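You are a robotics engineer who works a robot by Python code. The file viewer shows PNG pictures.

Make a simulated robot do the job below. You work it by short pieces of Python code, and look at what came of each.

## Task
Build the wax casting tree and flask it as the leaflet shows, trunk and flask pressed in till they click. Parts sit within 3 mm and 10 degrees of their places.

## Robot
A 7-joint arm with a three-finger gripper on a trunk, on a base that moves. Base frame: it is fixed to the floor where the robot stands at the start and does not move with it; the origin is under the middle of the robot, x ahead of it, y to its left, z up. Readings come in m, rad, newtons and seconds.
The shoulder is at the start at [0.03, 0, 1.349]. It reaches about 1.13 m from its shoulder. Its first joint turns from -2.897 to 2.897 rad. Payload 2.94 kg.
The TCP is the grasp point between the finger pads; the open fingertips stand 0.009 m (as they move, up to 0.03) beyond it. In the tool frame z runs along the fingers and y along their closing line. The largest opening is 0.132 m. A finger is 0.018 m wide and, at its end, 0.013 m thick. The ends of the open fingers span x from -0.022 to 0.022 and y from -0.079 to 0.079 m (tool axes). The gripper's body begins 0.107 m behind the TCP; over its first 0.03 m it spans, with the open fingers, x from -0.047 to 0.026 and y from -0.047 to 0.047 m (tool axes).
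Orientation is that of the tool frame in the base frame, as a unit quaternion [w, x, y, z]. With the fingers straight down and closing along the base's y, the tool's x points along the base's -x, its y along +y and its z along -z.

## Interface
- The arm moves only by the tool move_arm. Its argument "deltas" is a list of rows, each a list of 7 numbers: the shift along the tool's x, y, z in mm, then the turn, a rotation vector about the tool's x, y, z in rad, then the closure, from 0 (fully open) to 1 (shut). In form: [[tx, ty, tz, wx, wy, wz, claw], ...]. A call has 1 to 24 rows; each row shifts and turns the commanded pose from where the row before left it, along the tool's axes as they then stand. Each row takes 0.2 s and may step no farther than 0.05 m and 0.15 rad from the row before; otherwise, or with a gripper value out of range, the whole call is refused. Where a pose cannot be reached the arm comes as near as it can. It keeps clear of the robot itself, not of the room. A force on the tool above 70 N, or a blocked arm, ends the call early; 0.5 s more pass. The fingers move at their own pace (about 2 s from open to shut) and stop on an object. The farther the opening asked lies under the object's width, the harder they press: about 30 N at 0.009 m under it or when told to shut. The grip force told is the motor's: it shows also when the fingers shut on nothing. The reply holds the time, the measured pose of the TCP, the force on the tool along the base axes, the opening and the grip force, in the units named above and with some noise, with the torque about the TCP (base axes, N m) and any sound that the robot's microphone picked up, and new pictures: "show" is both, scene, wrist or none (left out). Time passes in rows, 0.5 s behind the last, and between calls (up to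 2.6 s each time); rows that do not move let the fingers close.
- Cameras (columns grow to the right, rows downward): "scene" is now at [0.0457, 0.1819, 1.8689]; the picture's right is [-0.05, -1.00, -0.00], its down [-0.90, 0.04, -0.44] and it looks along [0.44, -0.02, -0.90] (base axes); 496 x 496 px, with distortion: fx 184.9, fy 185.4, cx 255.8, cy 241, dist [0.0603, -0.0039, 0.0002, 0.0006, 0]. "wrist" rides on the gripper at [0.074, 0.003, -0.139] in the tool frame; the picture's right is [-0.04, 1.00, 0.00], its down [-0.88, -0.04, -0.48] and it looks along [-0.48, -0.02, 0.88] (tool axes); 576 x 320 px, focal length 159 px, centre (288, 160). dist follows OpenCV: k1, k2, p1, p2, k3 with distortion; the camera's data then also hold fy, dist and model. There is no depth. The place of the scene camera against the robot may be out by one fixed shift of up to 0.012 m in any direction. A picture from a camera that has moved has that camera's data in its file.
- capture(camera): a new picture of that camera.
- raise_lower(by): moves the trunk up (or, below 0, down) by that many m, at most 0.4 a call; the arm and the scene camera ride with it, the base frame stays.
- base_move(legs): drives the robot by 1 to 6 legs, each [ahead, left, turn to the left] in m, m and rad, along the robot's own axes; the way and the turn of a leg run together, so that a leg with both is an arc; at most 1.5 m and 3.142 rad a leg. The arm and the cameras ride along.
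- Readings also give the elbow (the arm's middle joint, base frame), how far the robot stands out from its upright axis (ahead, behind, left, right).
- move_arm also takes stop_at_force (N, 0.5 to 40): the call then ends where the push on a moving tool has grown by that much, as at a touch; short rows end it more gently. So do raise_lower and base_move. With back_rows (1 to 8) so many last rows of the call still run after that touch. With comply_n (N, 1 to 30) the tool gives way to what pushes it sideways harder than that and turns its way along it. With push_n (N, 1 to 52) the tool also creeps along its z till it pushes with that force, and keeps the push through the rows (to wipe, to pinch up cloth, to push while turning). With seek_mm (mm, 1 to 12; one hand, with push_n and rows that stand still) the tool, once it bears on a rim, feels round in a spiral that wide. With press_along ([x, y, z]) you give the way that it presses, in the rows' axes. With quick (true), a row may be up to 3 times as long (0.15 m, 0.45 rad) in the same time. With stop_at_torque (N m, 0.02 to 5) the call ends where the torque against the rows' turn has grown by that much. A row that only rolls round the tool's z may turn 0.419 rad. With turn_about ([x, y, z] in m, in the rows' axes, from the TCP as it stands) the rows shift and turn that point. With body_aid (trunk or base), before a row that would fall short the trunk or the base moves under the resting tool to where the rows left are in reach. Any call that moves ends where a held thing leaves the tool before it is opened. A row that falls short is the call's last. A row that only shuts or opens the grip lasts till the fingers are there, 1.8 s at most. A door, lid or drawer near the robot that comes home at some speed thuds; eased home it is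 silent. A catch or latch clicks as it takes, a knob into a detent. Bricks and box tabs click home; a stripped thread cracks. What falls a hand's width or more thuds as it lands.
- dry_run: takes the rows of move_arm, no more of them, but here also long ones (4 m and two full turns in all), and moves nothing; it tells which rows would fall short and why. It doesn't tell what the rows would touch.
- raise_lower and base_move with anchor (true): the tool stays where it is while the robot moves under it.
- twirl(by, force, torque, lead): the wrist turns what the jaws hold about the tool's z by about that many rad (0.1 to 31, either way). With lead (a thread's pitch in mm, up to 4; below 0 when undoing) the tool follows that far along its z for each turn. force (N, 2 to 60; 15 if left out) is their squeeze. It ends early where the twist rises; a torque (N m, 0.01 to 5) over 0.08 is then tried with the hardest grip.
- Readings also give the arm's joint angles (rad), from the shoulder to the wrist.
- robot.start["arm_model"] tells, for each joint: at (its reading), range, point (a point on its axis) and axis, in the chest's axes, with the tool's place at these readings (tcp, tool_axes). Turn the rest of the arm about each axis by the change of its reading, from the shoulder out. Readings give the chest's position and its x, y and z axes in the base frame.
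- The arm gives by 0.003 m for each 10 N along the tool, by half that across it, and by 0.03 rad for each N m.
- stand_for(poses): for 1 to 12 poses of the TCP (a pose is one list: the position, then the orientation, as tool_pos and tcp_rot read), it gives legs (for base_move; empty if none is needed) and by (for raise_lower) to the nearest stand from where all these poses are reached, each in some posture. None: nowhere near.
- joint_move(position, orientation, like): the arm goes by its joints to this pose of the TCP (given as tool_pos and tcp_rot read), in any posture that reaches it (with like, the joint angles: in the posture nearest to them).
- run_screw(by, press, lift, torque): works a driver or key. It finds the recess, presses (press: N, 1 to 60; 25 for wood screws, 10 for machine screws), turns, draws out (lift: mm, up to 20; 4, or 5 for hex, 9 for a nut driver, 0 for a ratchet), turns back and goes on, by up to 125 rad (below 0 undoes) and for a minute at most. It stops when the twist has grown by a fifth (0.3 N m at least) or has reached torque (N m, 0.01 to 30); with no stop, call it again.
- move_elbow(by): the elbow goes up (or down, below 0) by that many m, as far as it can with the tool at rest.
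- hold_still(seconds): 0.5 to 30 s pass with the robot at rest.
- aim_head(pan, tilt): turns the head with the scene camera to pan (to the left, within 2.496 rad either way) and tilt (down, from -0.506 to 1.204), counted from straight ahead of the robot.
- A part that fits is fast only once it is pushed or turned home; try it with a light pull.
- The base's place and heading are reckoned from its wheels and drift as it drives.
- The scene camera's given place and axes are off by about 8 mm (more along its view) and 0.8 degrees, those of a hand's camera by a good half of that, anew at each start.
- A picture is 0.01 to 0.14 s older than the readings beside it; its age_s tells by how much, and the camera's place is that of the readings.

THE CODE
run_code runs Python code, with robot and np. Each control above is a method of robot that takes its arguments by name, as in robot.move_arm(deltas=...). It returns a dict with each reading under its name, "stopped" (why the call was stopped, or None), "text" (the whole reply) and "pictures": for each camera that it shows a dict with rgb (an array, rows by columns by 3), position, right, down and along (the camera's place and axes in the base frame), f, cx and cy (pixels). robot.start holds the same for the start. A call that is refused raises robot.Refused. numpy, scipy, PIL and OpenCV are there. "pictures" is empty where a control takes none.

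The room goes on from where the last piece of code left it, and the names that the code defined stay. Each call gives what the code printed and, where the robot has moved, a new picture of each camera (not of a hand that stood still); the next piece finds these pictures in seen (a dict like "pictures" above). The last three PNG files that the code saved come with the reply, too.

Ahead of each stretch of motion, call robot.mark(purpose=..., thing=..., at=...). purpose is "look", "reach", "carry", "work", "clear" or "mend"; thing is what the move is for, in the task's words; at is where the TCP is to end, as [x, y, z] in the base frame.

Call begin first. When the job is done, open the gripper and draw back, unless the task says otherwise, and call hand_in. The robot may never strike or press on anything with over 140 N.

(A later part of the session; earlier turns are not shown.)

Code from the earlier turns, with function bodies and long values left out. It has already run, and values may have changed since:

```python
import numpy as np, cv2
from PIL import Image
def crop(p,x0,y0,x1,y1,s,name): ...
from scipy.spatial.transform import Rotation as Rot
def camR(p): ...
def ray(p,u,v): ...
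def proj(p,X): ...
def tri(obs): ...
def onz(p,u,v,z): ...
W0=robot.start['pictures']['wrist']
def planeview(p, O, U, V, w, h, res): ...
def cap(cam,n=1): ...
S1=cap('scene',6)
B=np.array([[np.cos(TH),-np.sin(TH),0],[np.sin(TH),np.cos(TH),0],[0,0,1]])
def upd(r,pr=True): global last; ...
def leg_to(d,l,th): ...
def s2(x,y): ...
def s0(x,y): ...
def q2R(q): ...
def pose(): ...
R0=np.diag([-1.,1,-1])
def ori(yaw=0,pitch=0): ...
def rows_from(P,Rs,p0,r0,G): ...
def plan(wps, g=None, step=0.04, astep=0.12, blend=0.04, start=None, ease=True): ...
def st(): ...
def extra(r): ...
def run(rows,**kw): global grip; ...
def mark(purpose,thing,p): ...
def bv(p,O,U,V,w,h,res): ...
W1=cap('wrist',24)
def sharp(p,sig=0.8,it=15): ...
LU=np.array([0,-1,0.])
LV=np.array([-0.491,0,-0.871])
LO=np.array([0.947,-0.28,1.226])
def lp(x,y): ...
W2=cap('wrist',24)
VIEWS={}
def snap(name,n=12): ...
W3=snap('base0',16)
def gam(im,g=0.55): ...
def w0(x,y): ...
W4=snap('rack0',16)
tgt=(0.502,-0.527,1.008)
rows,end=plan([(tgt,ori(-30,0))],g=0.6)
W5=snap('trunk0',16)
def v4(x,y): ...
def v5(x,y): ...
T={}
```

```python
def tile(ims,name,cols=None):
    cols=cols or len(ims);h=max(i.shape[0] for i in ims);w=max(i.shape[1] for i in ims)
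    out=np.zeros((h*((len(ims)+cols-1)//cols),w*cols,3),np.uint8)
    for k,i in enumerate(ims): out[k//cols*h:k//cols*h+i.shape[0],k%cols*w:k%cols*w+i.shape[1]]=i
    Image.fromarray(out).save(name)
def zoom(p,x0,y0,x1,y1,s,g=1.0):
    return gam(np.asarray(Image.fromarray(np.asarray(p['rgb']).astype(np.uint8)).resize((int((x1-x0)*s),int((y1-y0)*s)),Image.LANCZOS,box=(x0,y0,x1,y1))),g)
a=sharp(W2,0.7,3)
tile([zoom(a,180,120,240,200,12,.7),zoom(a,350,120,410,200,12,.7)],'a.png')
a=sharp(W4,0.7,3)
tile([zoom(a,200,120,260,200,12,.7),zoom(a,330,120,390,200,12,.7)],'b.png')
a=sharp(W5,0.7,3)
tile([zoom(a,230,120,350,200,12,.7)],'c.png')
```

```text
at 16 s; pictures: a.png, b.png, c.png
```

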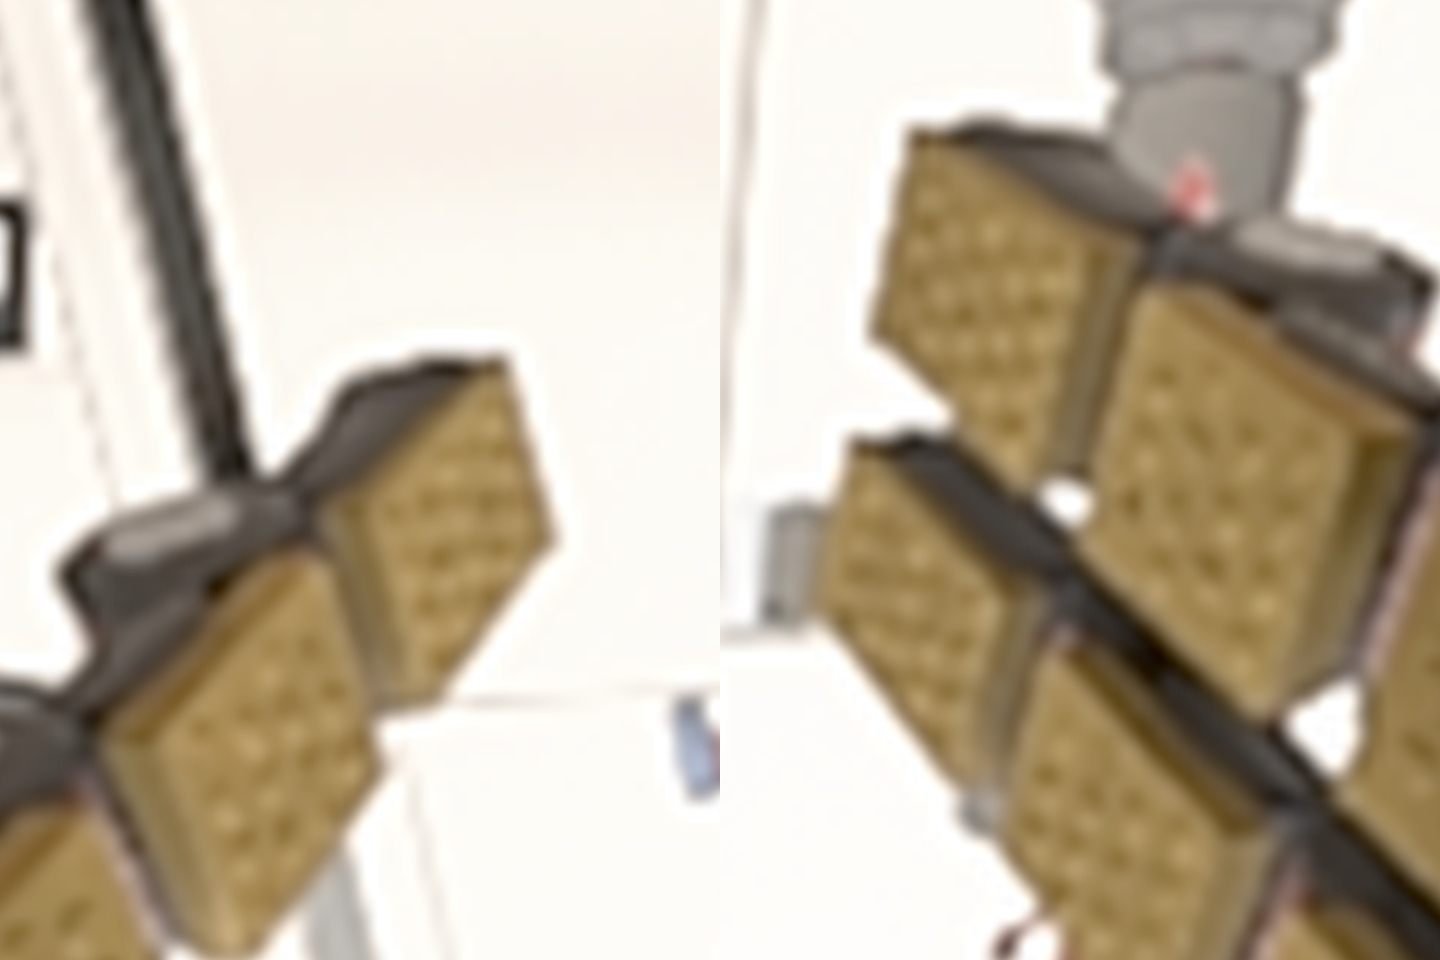

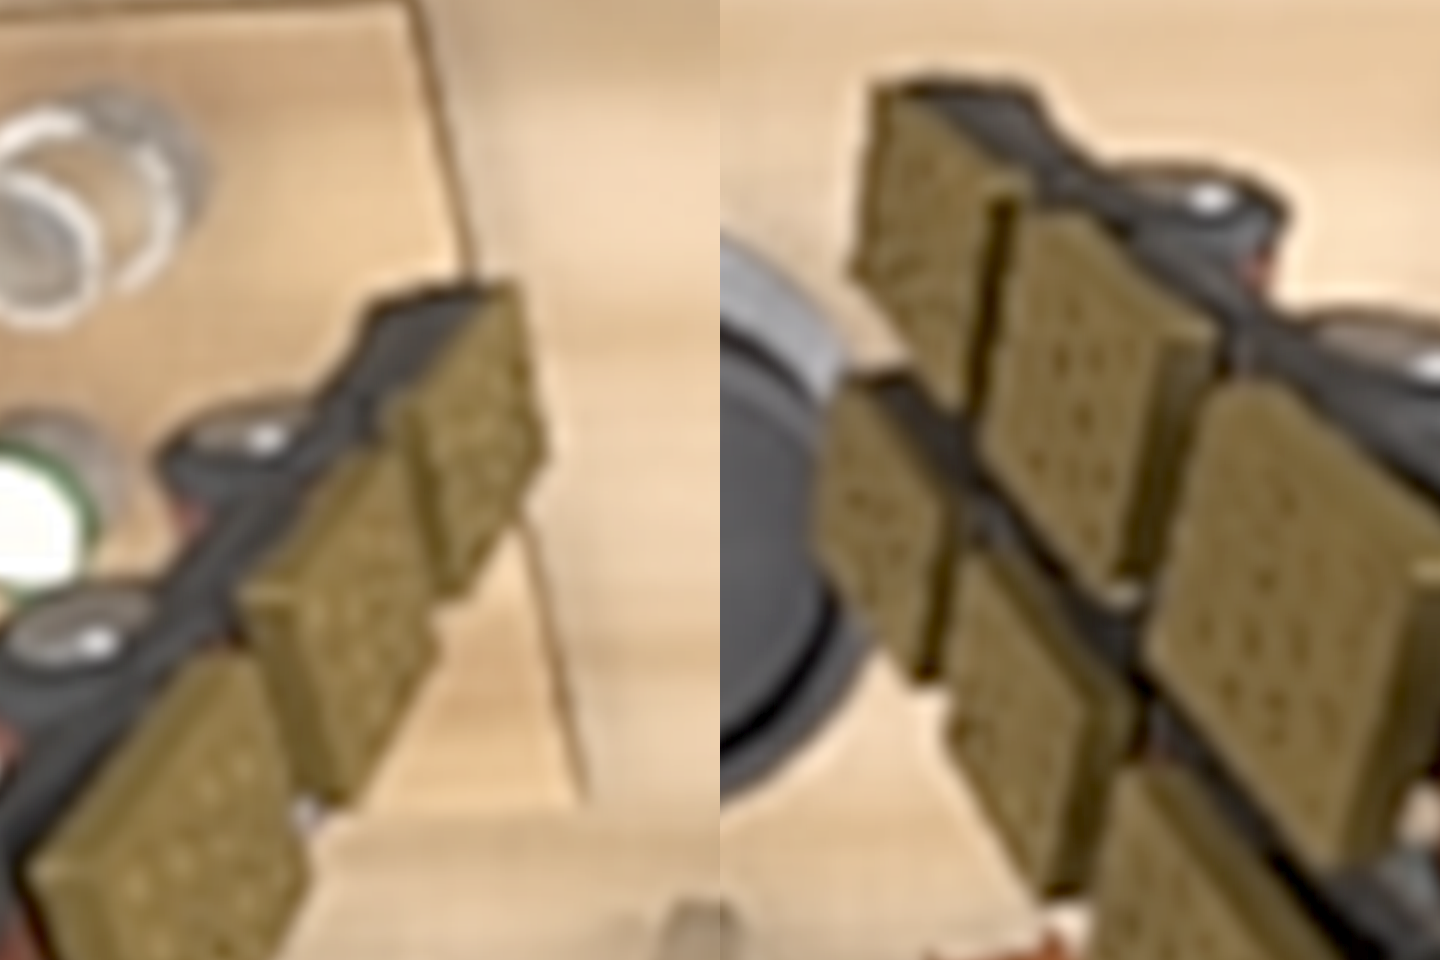

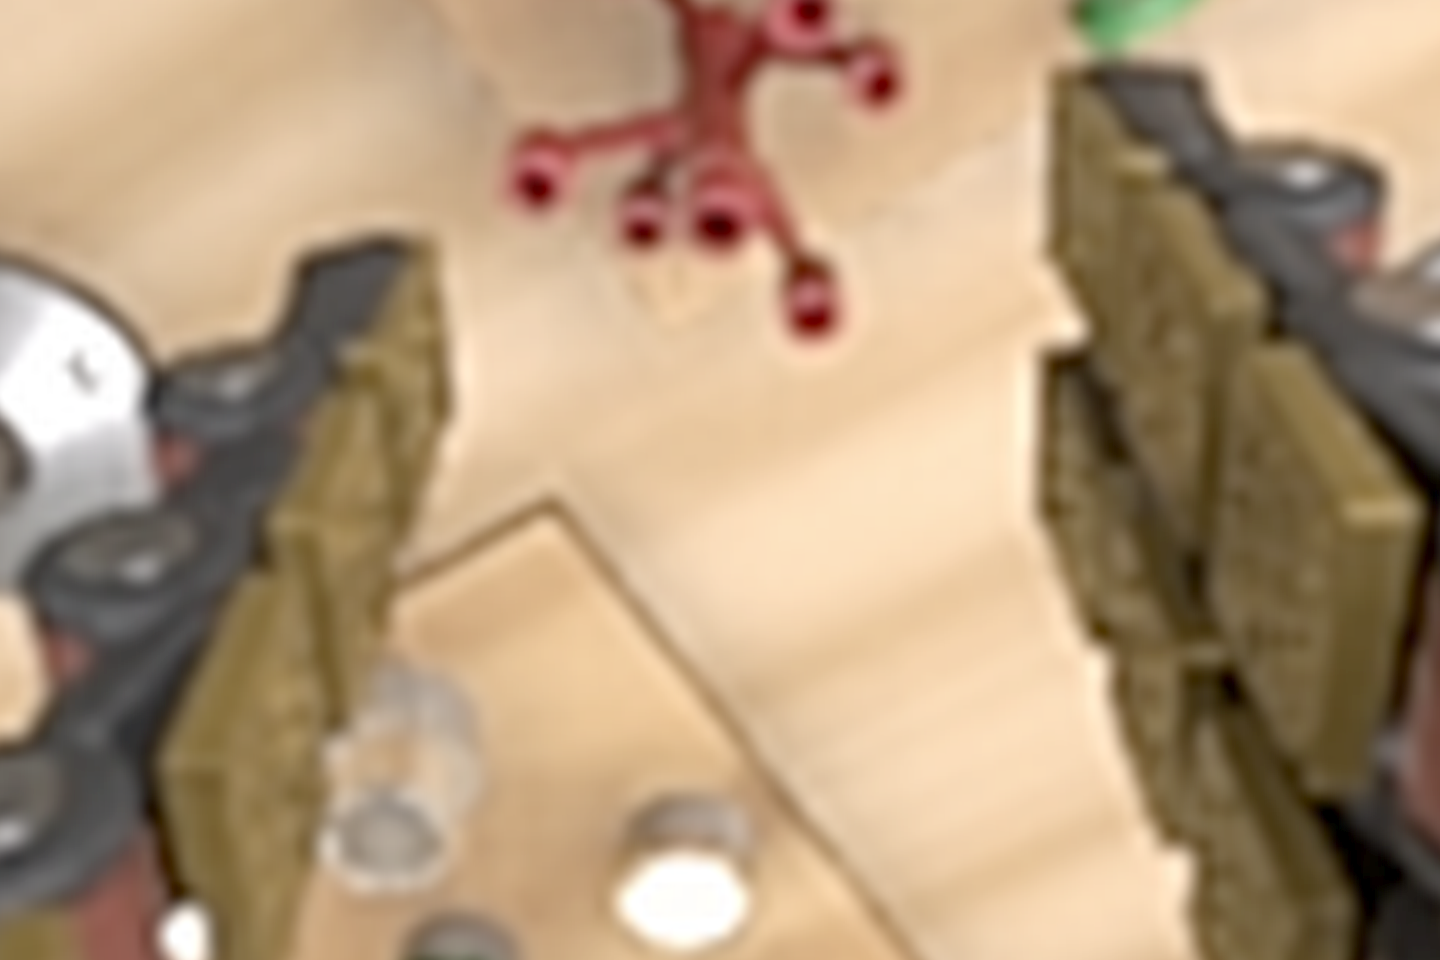

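```python
from scipy.optimize import least_squares
from scipy.sparse import lil_matrix
from scipy.ndimage import map_coordinates, gaussian_filter
def zz(x0,X,Y): return (x0+X/12-.5,120+Y/12-.5)
FT={0.1322:[zz(180,507,357),zz(180,558,542),zz(290,908,128),zz(290,868,336),zz(290,850,437),zz(290,818,602)],
    0.0985:[zz(200,519,283),zz(200,551,456),zz(270,873,82),zz(270,848,272),zz(270,838,372),zz(270,813,540)],
    0.053:[zz(230,437,240),zz(230,455,410),zz(230,1053,66),zz(230,1046,252),zz(230,1041,350),zz(230,1035,512)]}
MC=np.array([0.0742,0.0028,-0.139]);MR=Rot.from_rotvec([-0.383,-0.4003,1.5768]).as_matrix()
F=159.1;CX,CY=287.5,159.5
def pj(c,R,X,f=None):
    x=(np.atleast_2d(X)-c)@R;f=f or F
    return np.c_[x[:,0]/x[:,2]*f+CX,x[:,1]/x[:,2]*f+CY]
def ftres(m,zs,hw,off):
    c=MC+m[:3];R=MR@Rot.from_rotvec(m[3:6]).as_matrix();out=[]
    for (g,uv),z in zip(FT.items(),zs):
        X=np.array([[hw,-g/2,z],[-hw,-g/2,z],[off+hw,g/2,z],[off-hw,g/2,z],[-off+hw,g/2,z],[-off-hw,g/2,z]])
        out.append((pj(c,R,X)-np.array(uv)).ravel())
    return np.concatenate(out)
s=least_squares(lambda x:np.r_[ftres(x[:6],x[6:9],x[9],x[10])/0.3,x[:3]/0.004,x[3:6]/0.008,(x[6]-0.009)/0.0005],np.r_[np.zeros(6),.009,.02,.028,.009,.013],x_scale=0.001)
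print(s.x,np.round(s.fun,1))
print(np.sqrt(np.diag(np.linalg.inv(s.jac.T@s.jac))))
```

```text
[-0.0044 -0.004   0.0114 -0.0084 -0.0001  0.0029  0.0088  0.0217  0.0287  0.0083  0.0129] [ 0.1 -0.1 -0.4 -1.   1.1 -0.8  0.9 -1.6  0.2 -0.9 -0.5  1.6  0.2  0.1  0.7  0.3 -0.5  0.3 -0.2  0.9 -0.8  0.3  0.5 -0.5  0.2  0.2  0.8  0.2 -0.3
  1.  -0.7  0.8 -0.5 -0.1 -0.9 -0.6 -1.1 -1.   2.9 -1.  -0.   0.4 -0.4]
[0.0009 0.0011 0.0007 0.0063 0.0062 0.0015 0.0005 0.0006 0.0007 0.0001 0.0001]
at 16 s; pictures: none, as the robot has not moved
```

```python
VIEWS['leaf1']=W1;VIEWS['leaf2']=W2;W1['gap']=W2['gap']=0.1322
def nomtool(p):
    c=p['position']@B;Rc=Rot.from_matrix(B.T@camR(p)).as_matrix();Rt=Rc@MR.T
    return c-Rt@MC,Rt
MOUNT=np.array([-0.004,-0.004,0.008,-0.004,0,0.002])
def cam(p,m=None,dv=None):
    m=MOUNT if m is None else m;dv=p.get('dv',np.zeros(6)) if dv is None else dv
    if '_nt' not in p:p['_nt']=nomtool(p)
    t,Rt=p['_nt'];t=t+dv[:3];Rt=Rot.from_rotvec(dv[3:]).as_matrix()@Rt
    return t+Rt@(MC+m[:3]),Rt@MR@Rot.from_rotvec(m[3:6]).as_matrix()
def P(p,X): return pj(*cam(p),X)
def RAY(p,u,v):
    c,R=cam(p);d=R@np.array([(u-CX)/F,(v-CY)/F,1]);return c,d/np.linalg.norm(d)
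def ONP(p,u,v,O,n):
    c,d=RAY(p,u,v);return c+d*((np.array(O)-c)@n)/(d@n)
def ONZ(p,u,v,z): return ONP(p,u,v,[0,0,z],np.array([0,0,1.]))
def TRI(obs):
    A=np.zeros((3,3));b=np.zeros(3)
    for p,u,v in obs:
        o,d=RAY(p,u,v);M=np.eye(3)-np.outer(d,d);A+=M;b+=M@o
    X=np.linalg.solve(A,b);return X,np.round([np.linalg.norm(P(p,X)[0]-[u,v]) for p,u,v in obs],2)
def samp(p,X,key='flt'):
    sh=X.shape[:-1];uv=P(p,X.reshape(-1,3)).astype(np.float32)
    return cv2.remap(p[key].astype(np.float32),uv[:,0].reshape(sh),uv[:,1].reshape(sh),cv2.INTER_CUBIC)
def handmask(p):
    m=np.zeros((320,576),np.uint8);g=p['gap'];k=(g-0.053)/(0.1322-0.053)
    def L(a,b): return np.int32(np.array(a)*(1-k)+np.array(b)*k)
    cv2.fillPoly(m,[L([(268,137),(270,158),(245,215),(235,280),(185,290),(214,185),(238,145)],[(225,147),(230,168),(175,238),(212,282),(155,300),(118,218),(185,158)])],1)
    cv2.fillPoly(m,[L([(314,122),(313,165),(358,280),(430,265),(382,160),(345,126)],[(363,127),(354,172),(412,250),(470,270),(500,185),(410,133)])],1)
    cv2.fillPoly(m,[np.int32([(105,320),(140,296),(208,272),(395,268),(415,254),(470,268),(520,320)])],1)
    return cv2.dilate(m,np.ones((5,5),np.uint8))
def grid(X,U,V,n,res):
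    a=np.arange(-n,n+1)*res;return X+a[None,:,None]*U+a[:,None,None]*V
def okpatch(p,G):
    uv=P(p,G[::3,::3].reshape(-1,3));c,R=cam(p)
    if (G[0,0]-c)@R[:,2]<0.03: return False
    if uv[:,0].min()<2 or uv[:,0].max()>573 or uv[:,1].min()<2 or uv[:,1].max()>317: return False
    if 'mask' not in p:p['mask']=handmask(p)
    return not p['mask'][uv[:,1].round().astype(int),uv[:,0].round().astype(int)].any()
def match(pa,pb,X,U,V,n=11,srch=12,res=0.001,thr=0.9):
    Ga=grid(X,U,V,n,res)
    if not okpatch(pa,Ga) or not okpatch(pb,Ga): return None
    a=samp(pa,Ga);b=samp(pb,grid(X,U,V,n+srch,res))
    r=cv2.matchTemplate(b,a,cv2.TM_CCOEFF_NORMED);j,i=np.unravel_index(r.argmax(),r.shape)
    if r[j,i]<thr or min(i,j)==0 or max(i,j)==2*srch: return None
    g=np.array([r[j,i+1]-r[j,i-1],r[j+1,i]-r[j-1,i]])/2
    hxy=(r[j+1,i+1]+r[j-1,i-1]-r[j+1,i-1]-r[j-1,i+1])/4
    H=np.array([[r[j,i+1]+r[j,i-1]-2*r[j,i],hxy],[hxy,r[j+1,i]+r[j-1,i]-2*r[j,i]]]);ev=np.linalg.eigvalsh(-H)
    if ev[0]<0.008 or ev[0]/ev[1]<0.12: return None
    d=-np.linalg.solve(H,g);Y=X+(i-srch+d[0])*res*U+(j-srch+d[1])*res*V
    if not okpatch(pb,grid(Y,U,V,n,res)): return None
    return P(pb,Y)[0]
EX,EY,EZ=np.eye(3);LN=np.array([-.871,0,.491])
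def tracks(names,refs=None,maxc=150):
    TR=[]
    for a in (refs or names):
        pa=VIEWS[a]
        if 'mask' not in pa: pa['mask']=handmask(pa)
        cs=cv2.goodFeaturesToTrack(pa['flt'].mean(2).astype(np.float32),maxc,0.02,7,mask=1-pa['mask'],blockSize=5)[:,0]
        for u,v in cs:
            X=ONZ(pa,u,v,0.875);U,V=EX,EY
            if X[0]>0.82 or RAY(pa,u,v)[1][2]>=0:
                X=ONP(pa,u,v,LO-0.015*LN,LN);U,V=LU,LV
                if not 0.95<X[2]<1.22: continue
            if X[0]<0.42 or np.linalg.norm(X-cam(pa)[0])>0.55: continue
            ob=[(a,u,v)]
            for b in names:
                if b==a: continue
                m=match(pa,VIEWS[b],X,U,V)
                if m is not None: ob.append((b,*m))
            if len(ob)>1: TR.append(ob)
    return TR
def BA(TR,names,usefinger=False,sp=0.0005,sr=0.001,fitf=False):
    X0=np.array([TRI([(VIEWS[n],u,v) for n,u,v in t])[0] for t in TR]);nv=len(names)
    idx={n:[(k,u,v) for k,t in enumerate(TR) for nn,u,v in t if nn==n] for n in names}
    idx={n:(np.array([a[0] for a in l],int),np.array([a[1:] for a in l]).reshape(-1,2)) for n,l in idx.items()}
    nf=len(FT);NG=7+6*nv+nf+2
    def res(x):
        m=x[:6];X=x[NG:].reshape(-1,3);o=[]
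        for i,n in enumerate(names):
            k,uv=idx[n];o.append(((pj(*cam(VIEWS[n],m,x[7+6*i:13+6*i]),X[k],F*(1+x[6]))-uv)/0.25).ravel())
        o=np.concatenate(o);o=np.sign(o)*np.sqrt(2*np.log1p(o*o/2))
        dv=x[7:7+6*nv].reshape(-1,6);fx=x[7+6*nv:NG]
        fr=np.r_[ftres(m,fx[:nf],fx[nf],fx[nf+1])/0.35,(fx[0]-0.009)/0.002] if usefinger else (fx-fx0)
        return np.r_[o,m[:3]/0.005,m[3:]/0.008,x[6]/(0.02 if fitf else 1e-5),(dv[:,:3]/sp).ravel(),(dv[:,3:]/sr).ravel(),fr]
    fx0=np.r_[[.009,.0217]+[.029]*(nf-2),.0083,.013]
    x=np.r_[MOUNT,0,np.concatenate([VIEWS[n].get('dv',np.zeros(6)) for n in names]),fx0,X0.ravel()]
    kk=np.repeat(np.concatenate([idx[n][0] for n in names]),2);no=len(kk)
    import scipy.sparse as sp_, scipy.sparse.linalg as sla
    lam=1e-4;r=res(x)
    for it in range(40):
        Jg=np.array([(res(x+1e-7*np.eye(1,len(x),j)[0])-r)/1e-7 for j in range(NG)]).T
        I=[];Jc=[];D=[]
        for a in range(3):
            y=x.copy();y[NG+a::3]+=1e-7;D.append((res(y)-r)[:no]/1e-7);I.append(np.arange(no));Jc.append(3*kk+a)
        J=sp_.hstack([sp_.csr_matrix(Jg),sp_.csr_matrix((np.concatenate(D),(np.concatenate(I),np.concatenate(Jc))),shape=(len(r),X0.size))]).tocsc()
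        H=(J.T@J).tocsc();ok=False
        for t in range(8):
            dx=sla.spsolve(H+lam*sp_.diags(H.diagonal()+1e-6),-J.T@r);r2=res(x+dx)
            if r2@r2<r@r: ok=True;break
            lam*=8
        if not ok: break
        done=r@r-r2@r2<0.01;x=x+dx;r=r2;lam=max(lam/8,1e-9)
        if done:break
    lu=sla.splu((H+1e-3*sp_.eye(H.shape[0])).tocsc());sd=np.sqrt([lu.solve(np.eye(1,len(x),j)[0])[j] for j in range(7)])
    print('n',len(TR),'med',np.median(np.abs(r[:no]))*.25,'mount',x[:7],'\n sd',sd,'finger',x[7+6*nv:NG])
    for i,n in enumerate(names): print(' ',n,len(idx[n][0]),np.round(x[7+6*i:13+6*i]*1000,2))
    return x[:6],x[7:7+6*nv].reshape(-1,6),x[NG:].reshape(-1,3)
names=list(VIEWS);TR=tracks(names)
m,dv,XX=BA(TR,names)
m,dv,XX=BA(TR,names,fitf=True)
m,dv,XX=BA(TR,names,usefinger=True)
```

```text
n 160 med 0.03164921090042004 mount [-0.0037 -0.0049  0.0068 -0.0062  0.0002  0.0018 -0.    ] 
 sd [0.0008 0.0018 0.0012 0.002  0.0018 0.0017 0.    ] finger [0.009  0.0217 0.029  0.0083 0.013 ]
  base0 103 [-0.14 -0.02 -0.58 -0.1  -0.35 -1.21]
  rack0 77 [ 0.18 -0.    0.85  0.    0.09  0.97]
  trunk0 56 [-0.1  -0.01 -0.33  0.2   0.25  0.03]
  leaf1 31 [ 0.1  -0.17  0.03 -0.32 -0.32  0.09]
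  leaf2 67 [-0.04  0.2   0.02  0.23  0.17  0.11]
n 160 med 0.03196342489036548 mount [-0.0043 -0.005   0.0073 -0.0051  0.0004  0.002  -0.0038] 
 sd [0.0011 0.0018 0.0014 0.0025 0.0018 0.0017 0.0051] finger [0.009  0.0217 0.029  0.0083 0.013 ]
  base0 103 [-0.17  0.   -0.51 -0.1  -0.37 -1.18]
  rack0 77 [ 0.21  0.03  0.86 -0.03  0.13  0.95]
  trunk0 56 [-0.12 -0.07 -0.37  0.23  0.18  0.01]
  leaf1 31 [ 0.12 -0.17  0.03 -0.33 -0.33  0.07]
  leaf2 67 [-0.04  0.21  0.    0.2   0.23  0.12]
n 160 med 0.03170123102313062 mount [-0.0045 -0.0042  0.0075 -0.0077  0.0008  0.0019 -0.    ] 
 sd [0.0003 0.0003 0.001  0.0017 0.0016 0.0012 0.    ] finger [0.005  0.0179 0.0249 0.0083 0.0129]
  base0 103 [ 0.01 -0.14 -0.3  -0.43 -0.47 -1.09]
  rack0 77 [ 0.27 -0.16  0.98 -0.32 -0.01  0.98]
  trunk0 56 [-0.2   0.38 -0.34  0.72  0.16  0.24]
  leaf1 31 [ 0.02 -0.14  0.05 -0.3  -0.26  0.17]
  leaf2 67 [-0.1   0.07 -0.38  0.15  0.24  0.02]
at 16 s; pictures: none, as the robot has not moved
```

```python
MOUNT=m.copy()
for n,d in zip(names,dv): VIEWS[n]['dv']=d.copy()
for n,a,b in [('top',(1197,313),(630,546)),('U0',(1180,175),(684,598)),('U120',(1056,390),(680,423)),('U240',(1305,389),(523,526)),('L60',(1047,266),(722,467)),('L180',(1155,450),(574,388)),('L300',(1262,264),(586,551))]:
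    X,e=TRI([v4(*a),v5(*b)]);T[n]=X;print(n,X,e)
def t3(p,x,y): return (p,x/3-.5,y/3-.5)
print('socket',TRI([(W3,220+662/9-.5,60+538/9-.5),t3(W4,958,516)]))
print('paper',TRI([t3(W3,38,52),t3(W4,288,288),t3(W5,560,570)]))
print('paper',TRI([t3(W4,219,162),t3(W5,498,519)]))
print('rackcorner',TRI([t3(W3,617,89),t3(W4,757,322)]))
print('rackcorner',TRI([t3(W5,792,345),t3(W4,735,162)]))
print('yellowtop',TRI([t3(W3,929,8),t3(W4,1018,289),t3(W5,1057,315)]))
print('purpletop',TRI([t3(W4,1134,169),t3(W5,1110,171)]))
print(np.sort(XX[XX[:,0]<0.8][:,2]).round(3))
def PV(p,O,U,V,w,h,res,key='rgb'):
    G=np.array(O)+np.arange(int(w/res))[None,:,None]*res*np.array(U)+np.arange(int(h/res))[:,None,None]*res*np.array(V)
    return np.clip(samp(p,G,key),0,255).astype(np.uint8)
tile([PV(sharp(w,0.7,4),[0.54,-0.33,0.895],-EY,-EX,0.23,0.08,0.00015) for w in (W3,W4,W5)],'a.png',1)
tile([zoom(W0,310,185,385,235,18)],'b.png')
```

```text
top [ 0.5078 -0.5306  0.9383] [0.27 0.22]
U0 [ 0.5301 -0.5307  0.9198] [0.25 0.21]
U120 [ 0.497  -0.5118  0.9217] [0.14 0.12]
U240 [ 0.4971 -0.549   0.9242] [0.14 0.1 ]
L60 [ 0.5188 -0.5116  0.8906] [0.07 0.06]
L180 [ 0.4864 -0.5308  0.887 ] [0.18 0.15]
L300 [ 0.5192 -0.5492  0.8901] [0.21 0.17]
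socket (array([ 0.6537, -0.4547,  0.89  ]), array([0.1 , 0.08]))
paper (array([ 0.5157, -0.813 ,  0.8519]), array([0.39, 0.6 , 0.21]))
paper (array([ 0.46  , -0.8105,  0.8534]), array([0.34, 0.18]))
rackcorner (array([ 0.5423, -0.5609,  0.8681]), array([0.14, 0.11]))
rackcorner (array([ 0.4727, -0.5591,  0.8693]), array([0.53, 0.68]))
yellowtop (array([ 0.5293, -0.4338,  0.8917]), array([0.76, 0.27, 0.41]))
purpletop (array([ 0.4846, -0.3917,  0.8931]), array([0.04, 0.04]))
[0.848 0.85  0.852 0.853 0.853 0.853 0.853 0.853 0.853 0.854 0.854 0.854 0.854 0.855 0.855 0.855 0.855 0.855 0.855 0.855 0.856 0.856 0.856 0.856
 0.856 0.856 0.857 0.857 0.857 0.857 0.857 0.858 0.859 0.86  0.86  0.861 0.861 0.863 0.865 0.867 0.87  0.87  0.871 0.871 0.872 0.872 0.872 0.873
 0.873 0.873 0.873 0.874 0.874 0.874 0.874 0.874 0.874 0.874 0.875 0.875 0.875 0.875 0.875 0.875 0.875 0.875 0.875 0.875 0.876 0.876 0.876 0.876
 0.876 0.876 0.876 0.876 0.876 0.876 0.876 0.876 0.876 0.877 0.878 0.883 0.906 0.907]
at 16 s; pictures: a.png, b.png
```

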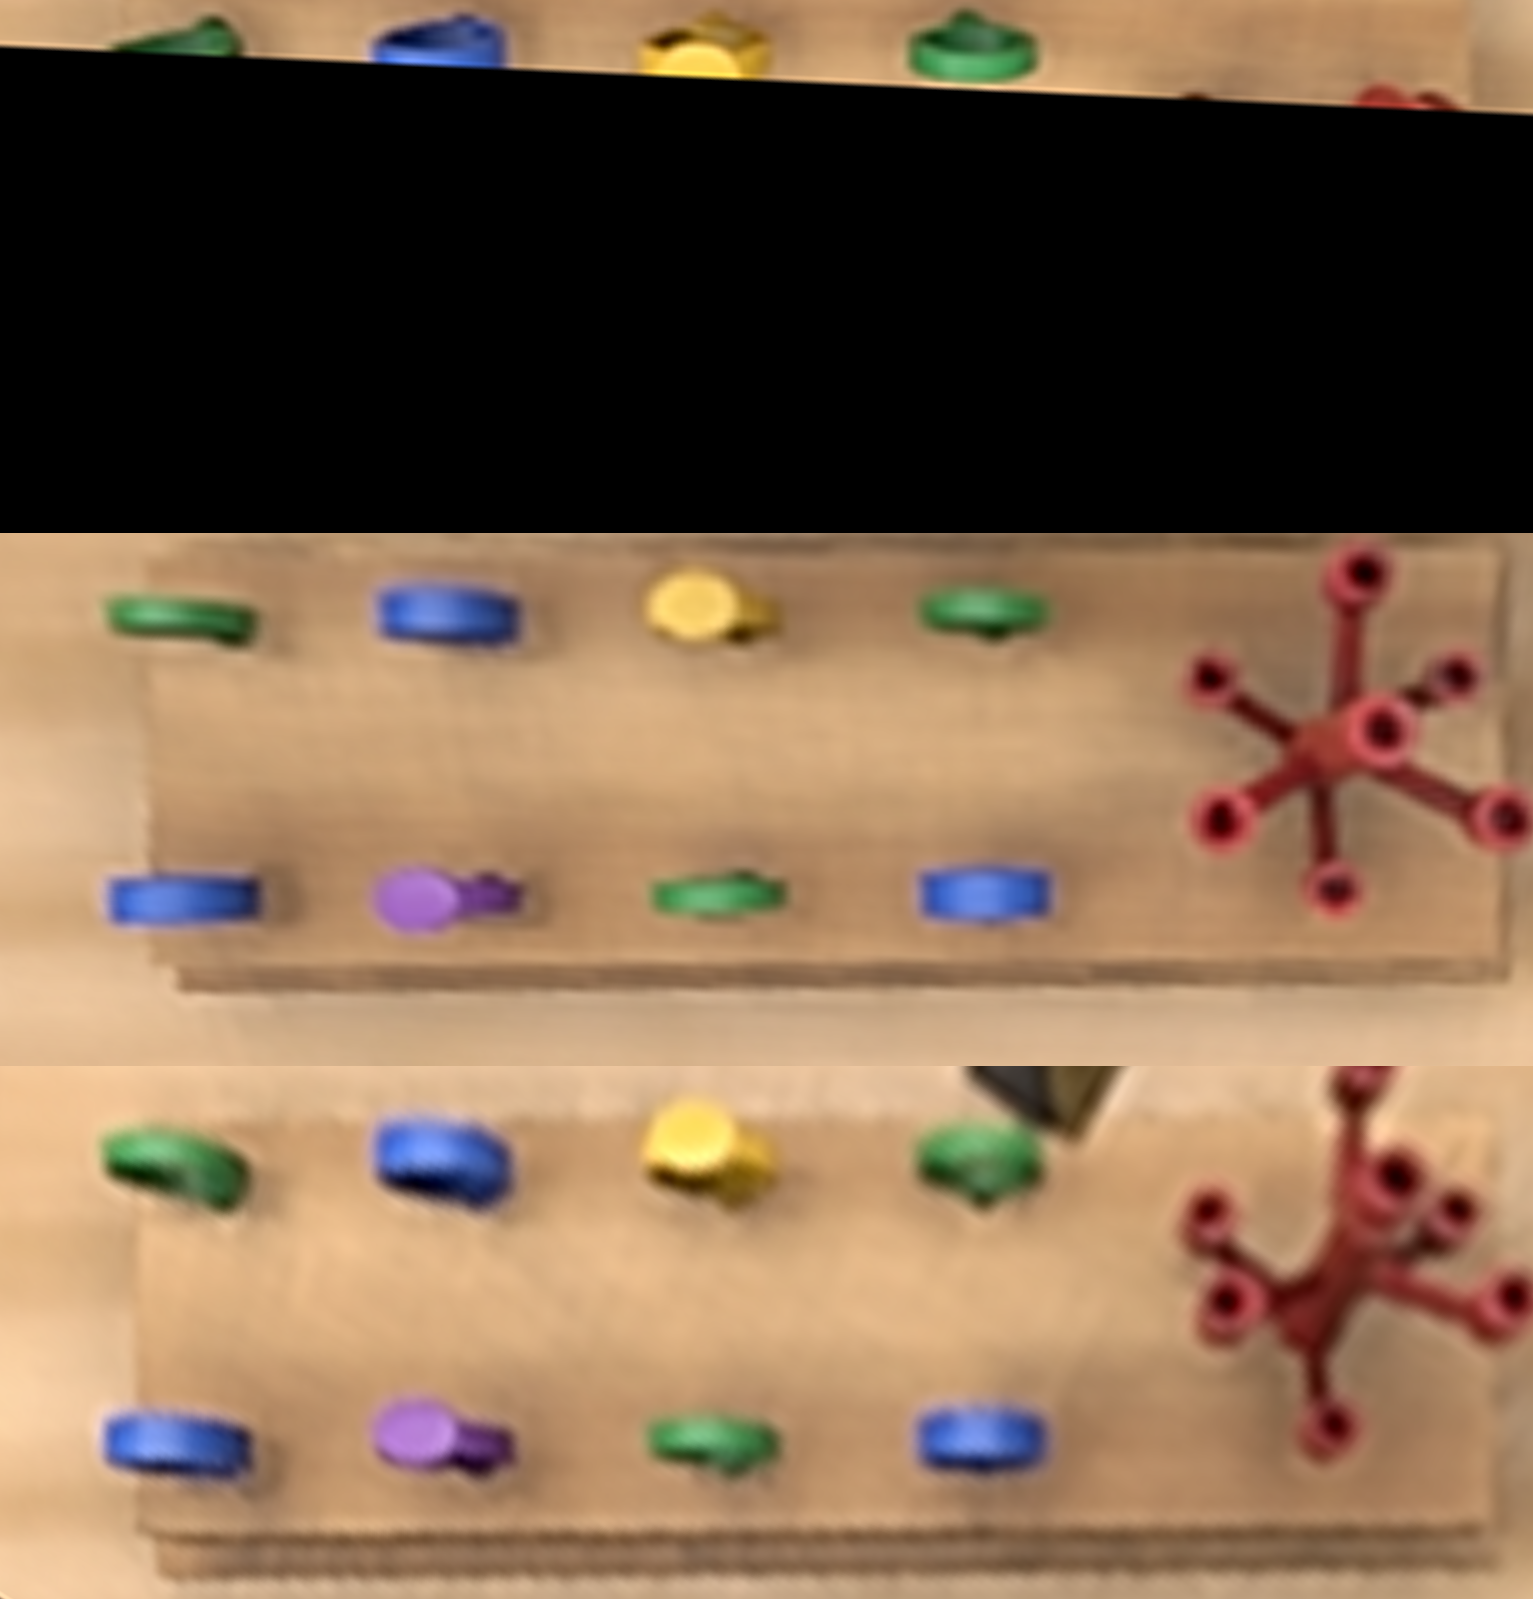

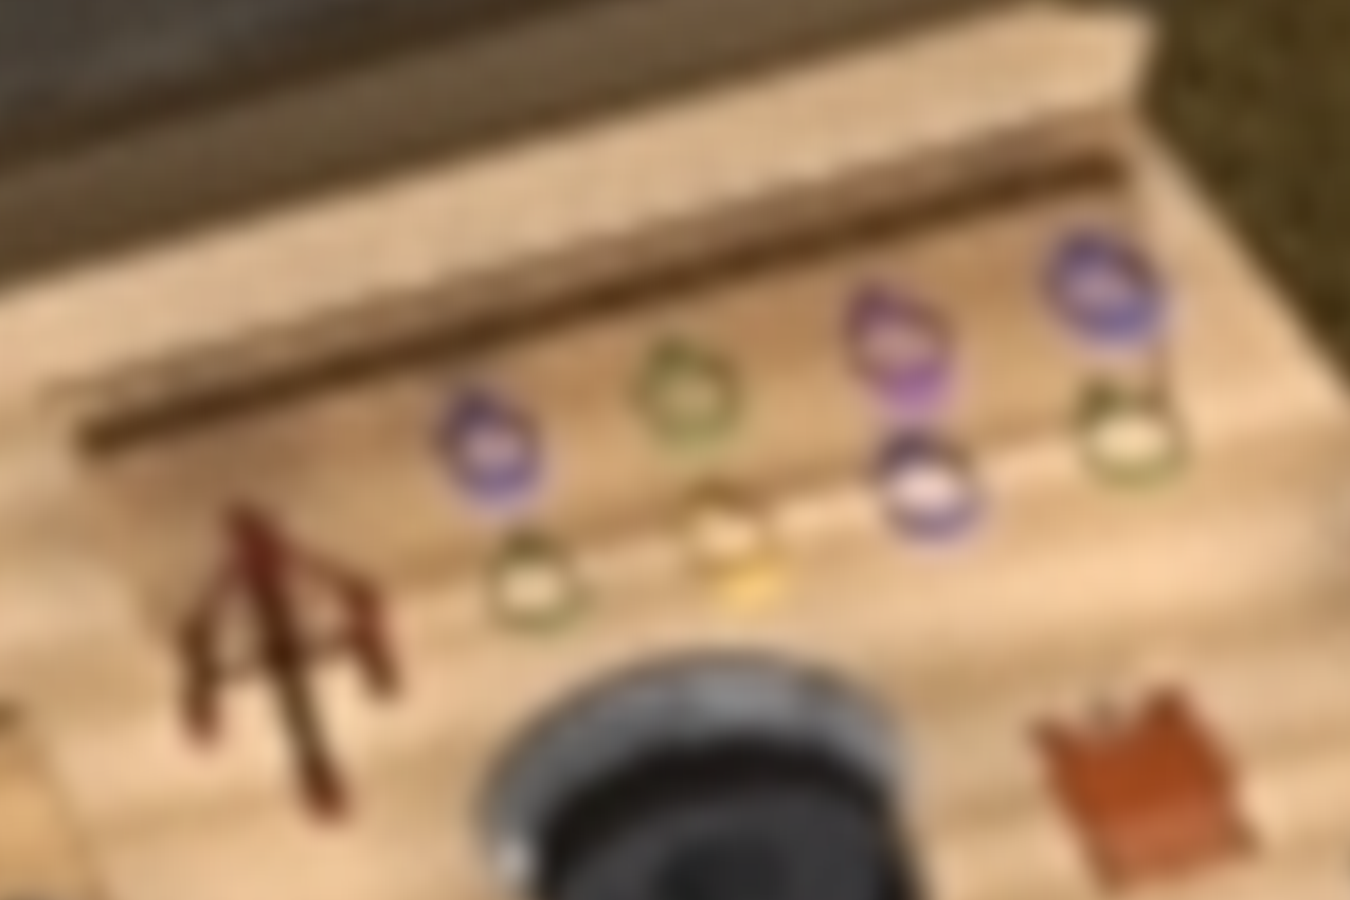

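```python
def toolpose(p):
    c,R=cam(p);Rt=R@(MR@Rot.from_rotvec(MOUNT[3:]).as_matrix()).T
    return c-Rt@(MC+MOUNT[:3]),Rt
def TV(p,O,U,V,w,h,res):
    t,Rt=toolpose(p);return PV(p,t+Rt@np.array(O),Rt@np.array(U,float),Rt@np.array(V,float),w,h,res)
def gridlines(im,step,col=(0,255,255)):
    im=im.copy()
    for k in np.arange(0,im.shape[1],step): im[::3,int(k)]=col
    for k in np.arange(0,im.shape[0],step): im[int(k),::3]=col
    return im
a=sharp(W5,0.7,4)
i1=gridlines(gam(TV(a,[0.009,-0.0265-0.03,-0.045],[0,1,0],[0,0,1],0.04,0.08,0.00008),.6),62.5)
i2=gridlines(gam(TV(a,[0.022,0.0265-0.01,-0.045],[0,1,0],[0,0,1],0.04,0.08,0.00008),.6),62.5)
tile([i1,i2],'a.png')
tile([zoom(S1,405,240,496,300,14,.8)],'b.png')
```

```text
at 16 s; pictures: a.png, b.png
```

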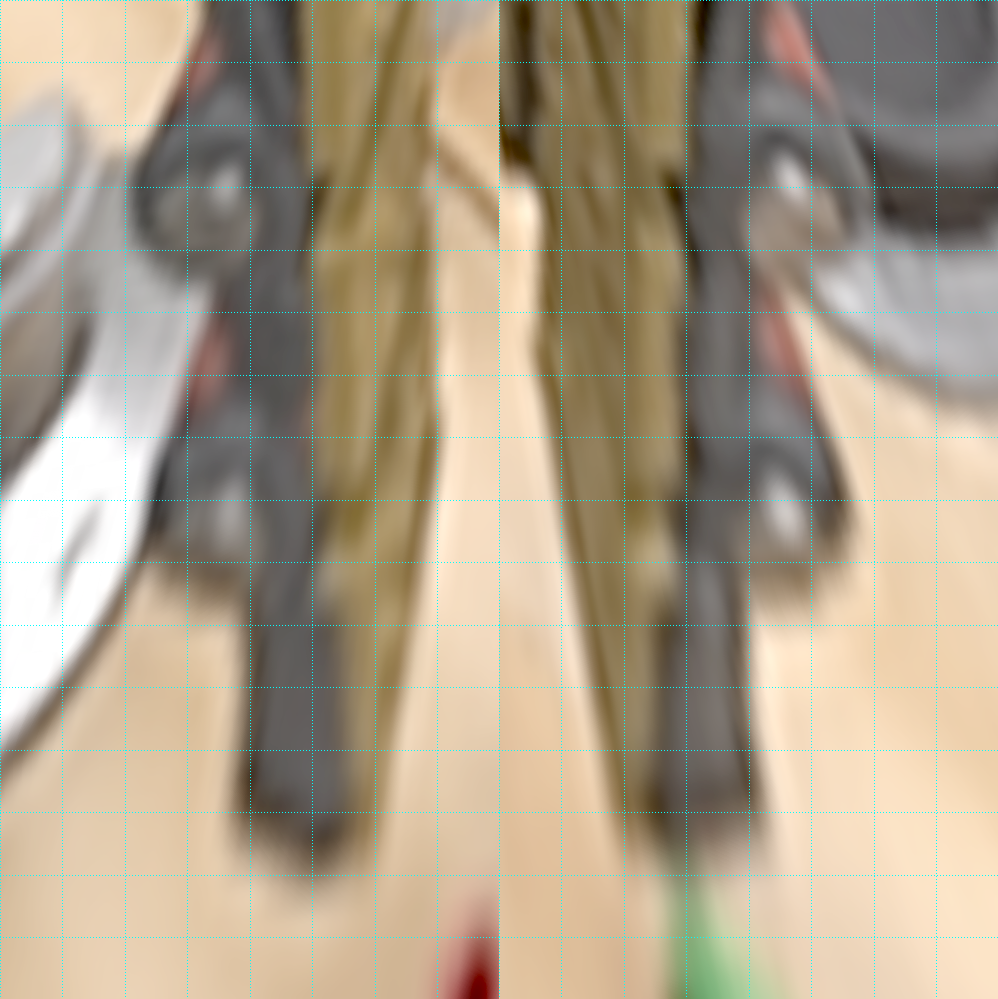

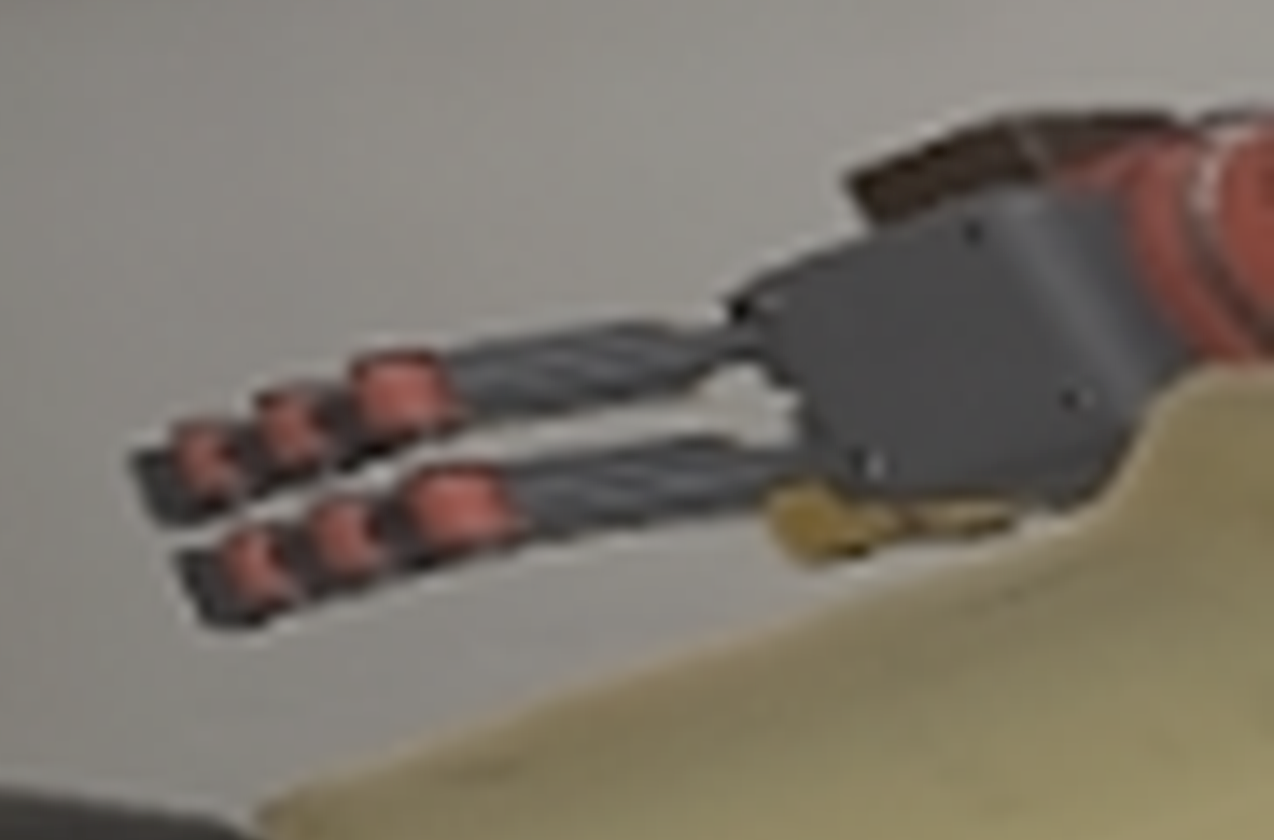

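```python
def buildmap(TR,XX):
    M=[]
    for t,X in zip(TR,XX):
        e=max(np.linalg.norm(P(VIEWS[n],X)[0]-[u,v]) for n,u,v in t)
        if e>0.35: continue
        if 0.46<X[0]<0.55 and -0.57<X[1]<-0.33 and X[2]>0.872: continue   # parts that will move
        if np.hypot(X[0]-0.62,X[1]+0.25)<0.06: continue
        M.append((X,t[0][0]))
    return M
MAP=buildmap(TR,XX);print(len(MAP))
def localize(p,pr=True):
    for rep in range(2):
        Xs=[];uv=[]
        for X,n in MAP:
            U,V=(LU,LV) if X[2]>0.94 else (EX,EY)
            m_=match(VIEWS[n],p,X,U,V,srch=12 if rep==0 else 4)
            if m_ is not None: Xs.append(X);uv.append(m_)
        if len(Xs)<6: print('few features',len(Xs));return toolpose(p)
        Xs=np.array(Xs);uv=np.array(uv)
        def res(d):
            o=((pj(*cam(p,None,d),Xs)-uv)/0.2).ravel();o=np.sign(o)*np.sqrt(2*np.log1p(o*o/2))
            return np.r_[o,(d[:3]-DV0[:3])/SPL,(d[3:]-DV0[3:])/SRL]
        s=least_squares(res,p.get('dv',np.zeros(6)),x_scale=0.001);p['dv']=s.x
    t,Rt=toolpose(p);e=Rot.from_matrix(Rt@R0.T).as_euler('ZYX',degrees=True)
    if pr: print(' loc n',len(Xs),'med px %.2f'%np.median(np.abs(pj(*cam(p),Xs)-uv)),'dv',np.round(s.x*1000,1),'-> TCP',t,np.round([e[0],-e[1],e[2]],2))
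    return t,Rt
DV0=np.zeros(6);SPL=0.002;SRL=0.002
def look(name,n=8):
    global CUR
    p=snap(name,n);p['dv']=DV0.copy();CUR=localize(p);return p
CUR=toolpose(W5);print(CUR)
TC=np.mean([T[k][:2] for k in T],0);print(TC)
Rg=ori(-30);G=np.r_[TC,0.935]+Rg@np.array([0,-0.0055,0])
mark('reach','wax trunk',G)
rows,end=plan([(G+[0,0,0.04],Rg),(G+[0,0,0.018],Rg)],g=0.58,start=CUR,step=0.02,blend=0.01)
print(end[0]);run(rows)
W6=look('trunk1')
def dots(p,Xs,box,s,g=1.0,col=(0,255,0),base=None):
    im=np.ascontiguousarray(zoom(sharp(p,0.7,3),*box,s,g)) if base is None else base
    for u,v in P(p,np.array(Xs)): cv2.circle(im,(int(round((u+.5-box[0])*s)),int(round((v+.5-box[1])*s))),2,col,-1)
    return im
tile([dots(W6,list(T.values()),(240,95,350,185),12,.8)],'a.png')
```

```text
152
(array([ 0.5025, -0.5253,  1.0067]), array([[-0.8651,  0.5016,  0.0003],
       [ 0.5016,  0.8651,  0.0043],
       [ 0.0019,  0.0039, -1.    ]]))
[ 0.5081 -0.5305]
[ 0.5053 -0.5353  0.953 ]
  >> joints allow a turn about the tool's z of: [2.793, -3.142]
t 17.6 p [ 0.5052 -0.5378  0.9517] yaw,pitch,roll [-29.99  -0.25   0.2 ] F [-0.5 -0.6  0.5] T [ 0.04 -0.   -0.01] gap 0.0561 gf 0.0 stop None
 loc n 47 med px 0.10 dv [ 0.5  0.5  0.6  0.3  0.7 -1.4] -> TCP [ 0.5063 -0.537   0.9514] [-30.08  -0.31   0.27]
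at 18 s; pictures: scene, wrist, a.png
```

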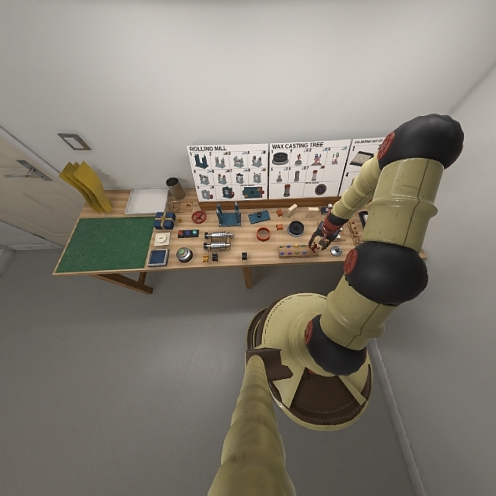

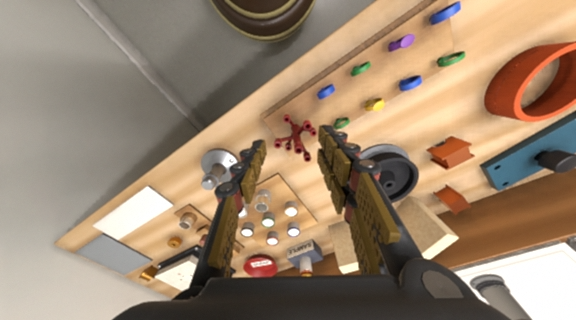

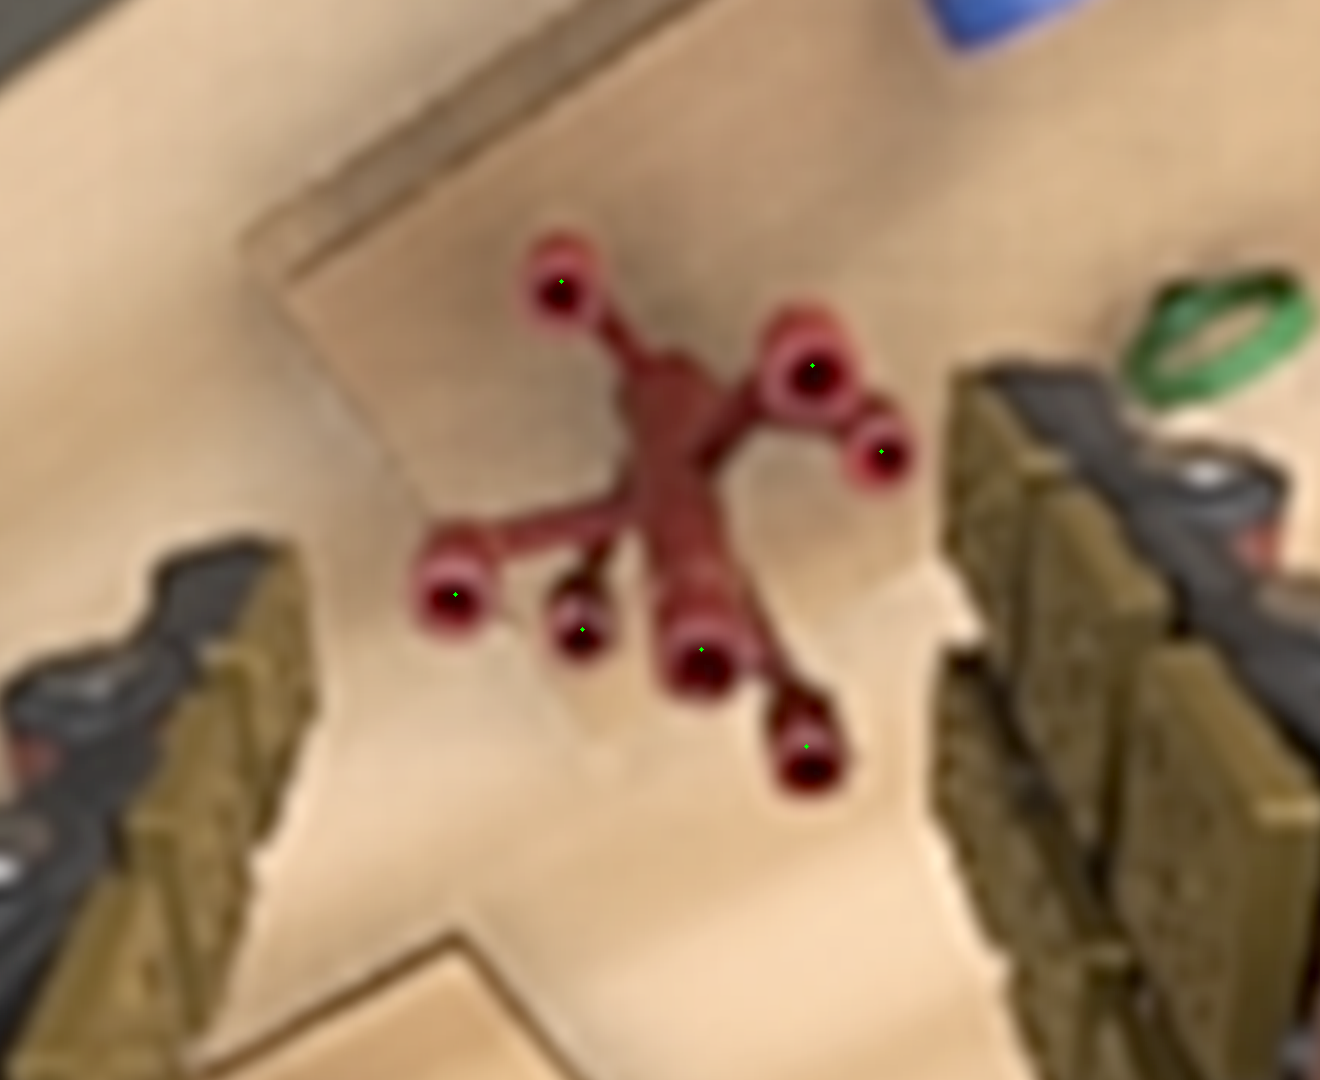

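```python
ANG={'U0':0,'U120':120,'U240':240,'L60':60,'L180':180,'L300':300}
def tree_pts(c,R,zl,zu,zt,yaw):
    o={'top':np.array([c[0],c[1],zt])}
    for k,a in ANG.items():
        a=np.radians(a+yaw);o[k]=np.array([c[0]+R*np.cos(a),c[1]+R*np.sin(a),zu if k[0]=='U' else zl])
    return o
def v6(x,y): return (W6,240+x/12-.5,95+y/12-.5)
OB=[]
for n,a,b,c in [('top',(1197,313),(630,546),(702,662)),('U0',(1180,175),(684,603),(809,768)),('U120',(1056,390),(680,423),(813,373)),('U240',(1305,389),(523,526),(455,598)),('L60',(1047,266),(722,467),(882,457)),('L180',(1155,450),(574,388),(561,291)),('L300',(1262,264),(586,551),(582,634))]:
    OB+=[(n,*v4(*a)),(n,*v5(*b)),(n,*v6(*c))];print(n,TRI([v4(*a),v5(*b),v6(*c)]))
s=least_squares(lambda x:np.concatenate([P(p,tree_pts(x[:2],*x[2:])[n])[0]-[u,v] for n,p,u,v in OB]),[.508,-.53,.022,.89,.922,.94,0],x_scale=[.001]*6+[1])
print(s.x,np.abs(s.fun).max(),s.fun.std());TM=s.x.copy()
t,Rt=CUR
for k,X in tree_pts(TM[:2],*TM[2:]).items(): print(k,(X-t)@Rt)
```

```text
top (array([ 0.5075, -0.5304,  0.9405]), array([0.17, 0.49, 0.47]))
U0 (array([ 0.529 , -0.5303,  0.9255]), array([0.08, 0.27, 0.36]))
U120 (array([ 0.497 , -0.5118,  0.9229]), array([0.07, 0.28, 0.31]))
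U240 (array([ 0.4971, -0.5489,  0.925 ]), array([0.09, 0.18, 0.15]))
L60 (array([ 0.5186, -0.5116,  0.8922]), array([0.04, 0.21, 0.23]))
L180 (array([ 0.4865, -0.5307,  0.8891]), array([0.08, 0.38, 0.41]))
L300 (array([ 0.519 , -0.549 ,  0.8915]), array([0.15, 0.27, 0.19]))
[ 0.5078 -0.5304  0.0216  0.8919  0.9244  0.94    0.2728] 0.6079739563273989 0.23252928710857346
top [0.0019 0.0064 0.0114]
U0 [-0.0168  0.0173  0.027 ]
U120 [0.0206 0.017  0.0272]
U240 [ 0.0017 -0.0153  0.027 ]
L60 [0.0018 0.0278 0.0596]
L180 [ 0.0203 -0.0047  0.0596]
L300 [-0.0171 -0.0045  0.0594]
at 18 s; pictures: none, as the robot has not moved
```

```python
TC=TM[:2].copy();YAW0=0.2
Rg=ori(-30+YAW0);G=np.r_[TC,0.938]+Rg@np.array([0,-0.0054,0])
mark('reach','wax trunk',G)
rows,end=plan([(G,Rg)],g=0.62,start=CUR,step=0.007)
rows+=[[0,0,0,0,0,0,0.62],[0,0,0,0,0,0,0.76],[0,0,0,0,0,0,0.76]]
print(G);run(rows)
W7=look('trunk2')
tile([dots(W7,list(tree_pts(TM[:2],*TM[2:]).values()),(240,100,350,190),12,.8)],'a.png')
```

```text
[ 0.5052 -0.5351  0.938 ]
  >> mean force: [-0.02, 0.02, 0.16]
  >> joints allow a turn about the tool's z of: [2.793, -3.142]
t 19.6 p [ 0.5066 -0.5355  0.9389] yaw,pitch,roll [-29.52   0.48  -0.18] F [0.5 0.  0.4] T [ 0.02  0.05 -0.03] gap 0.0407 gf 24.3 stop None
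 loc n 35 med px 0.13 dv [ 0.9  1.8  0.   2.4  0.3 -1. ] -> TCP [ 0.5062 -0.5355  0.9398] [-29.62   0.19   0.02]
at 20 s; pictures: scene, wrist, a.png
```

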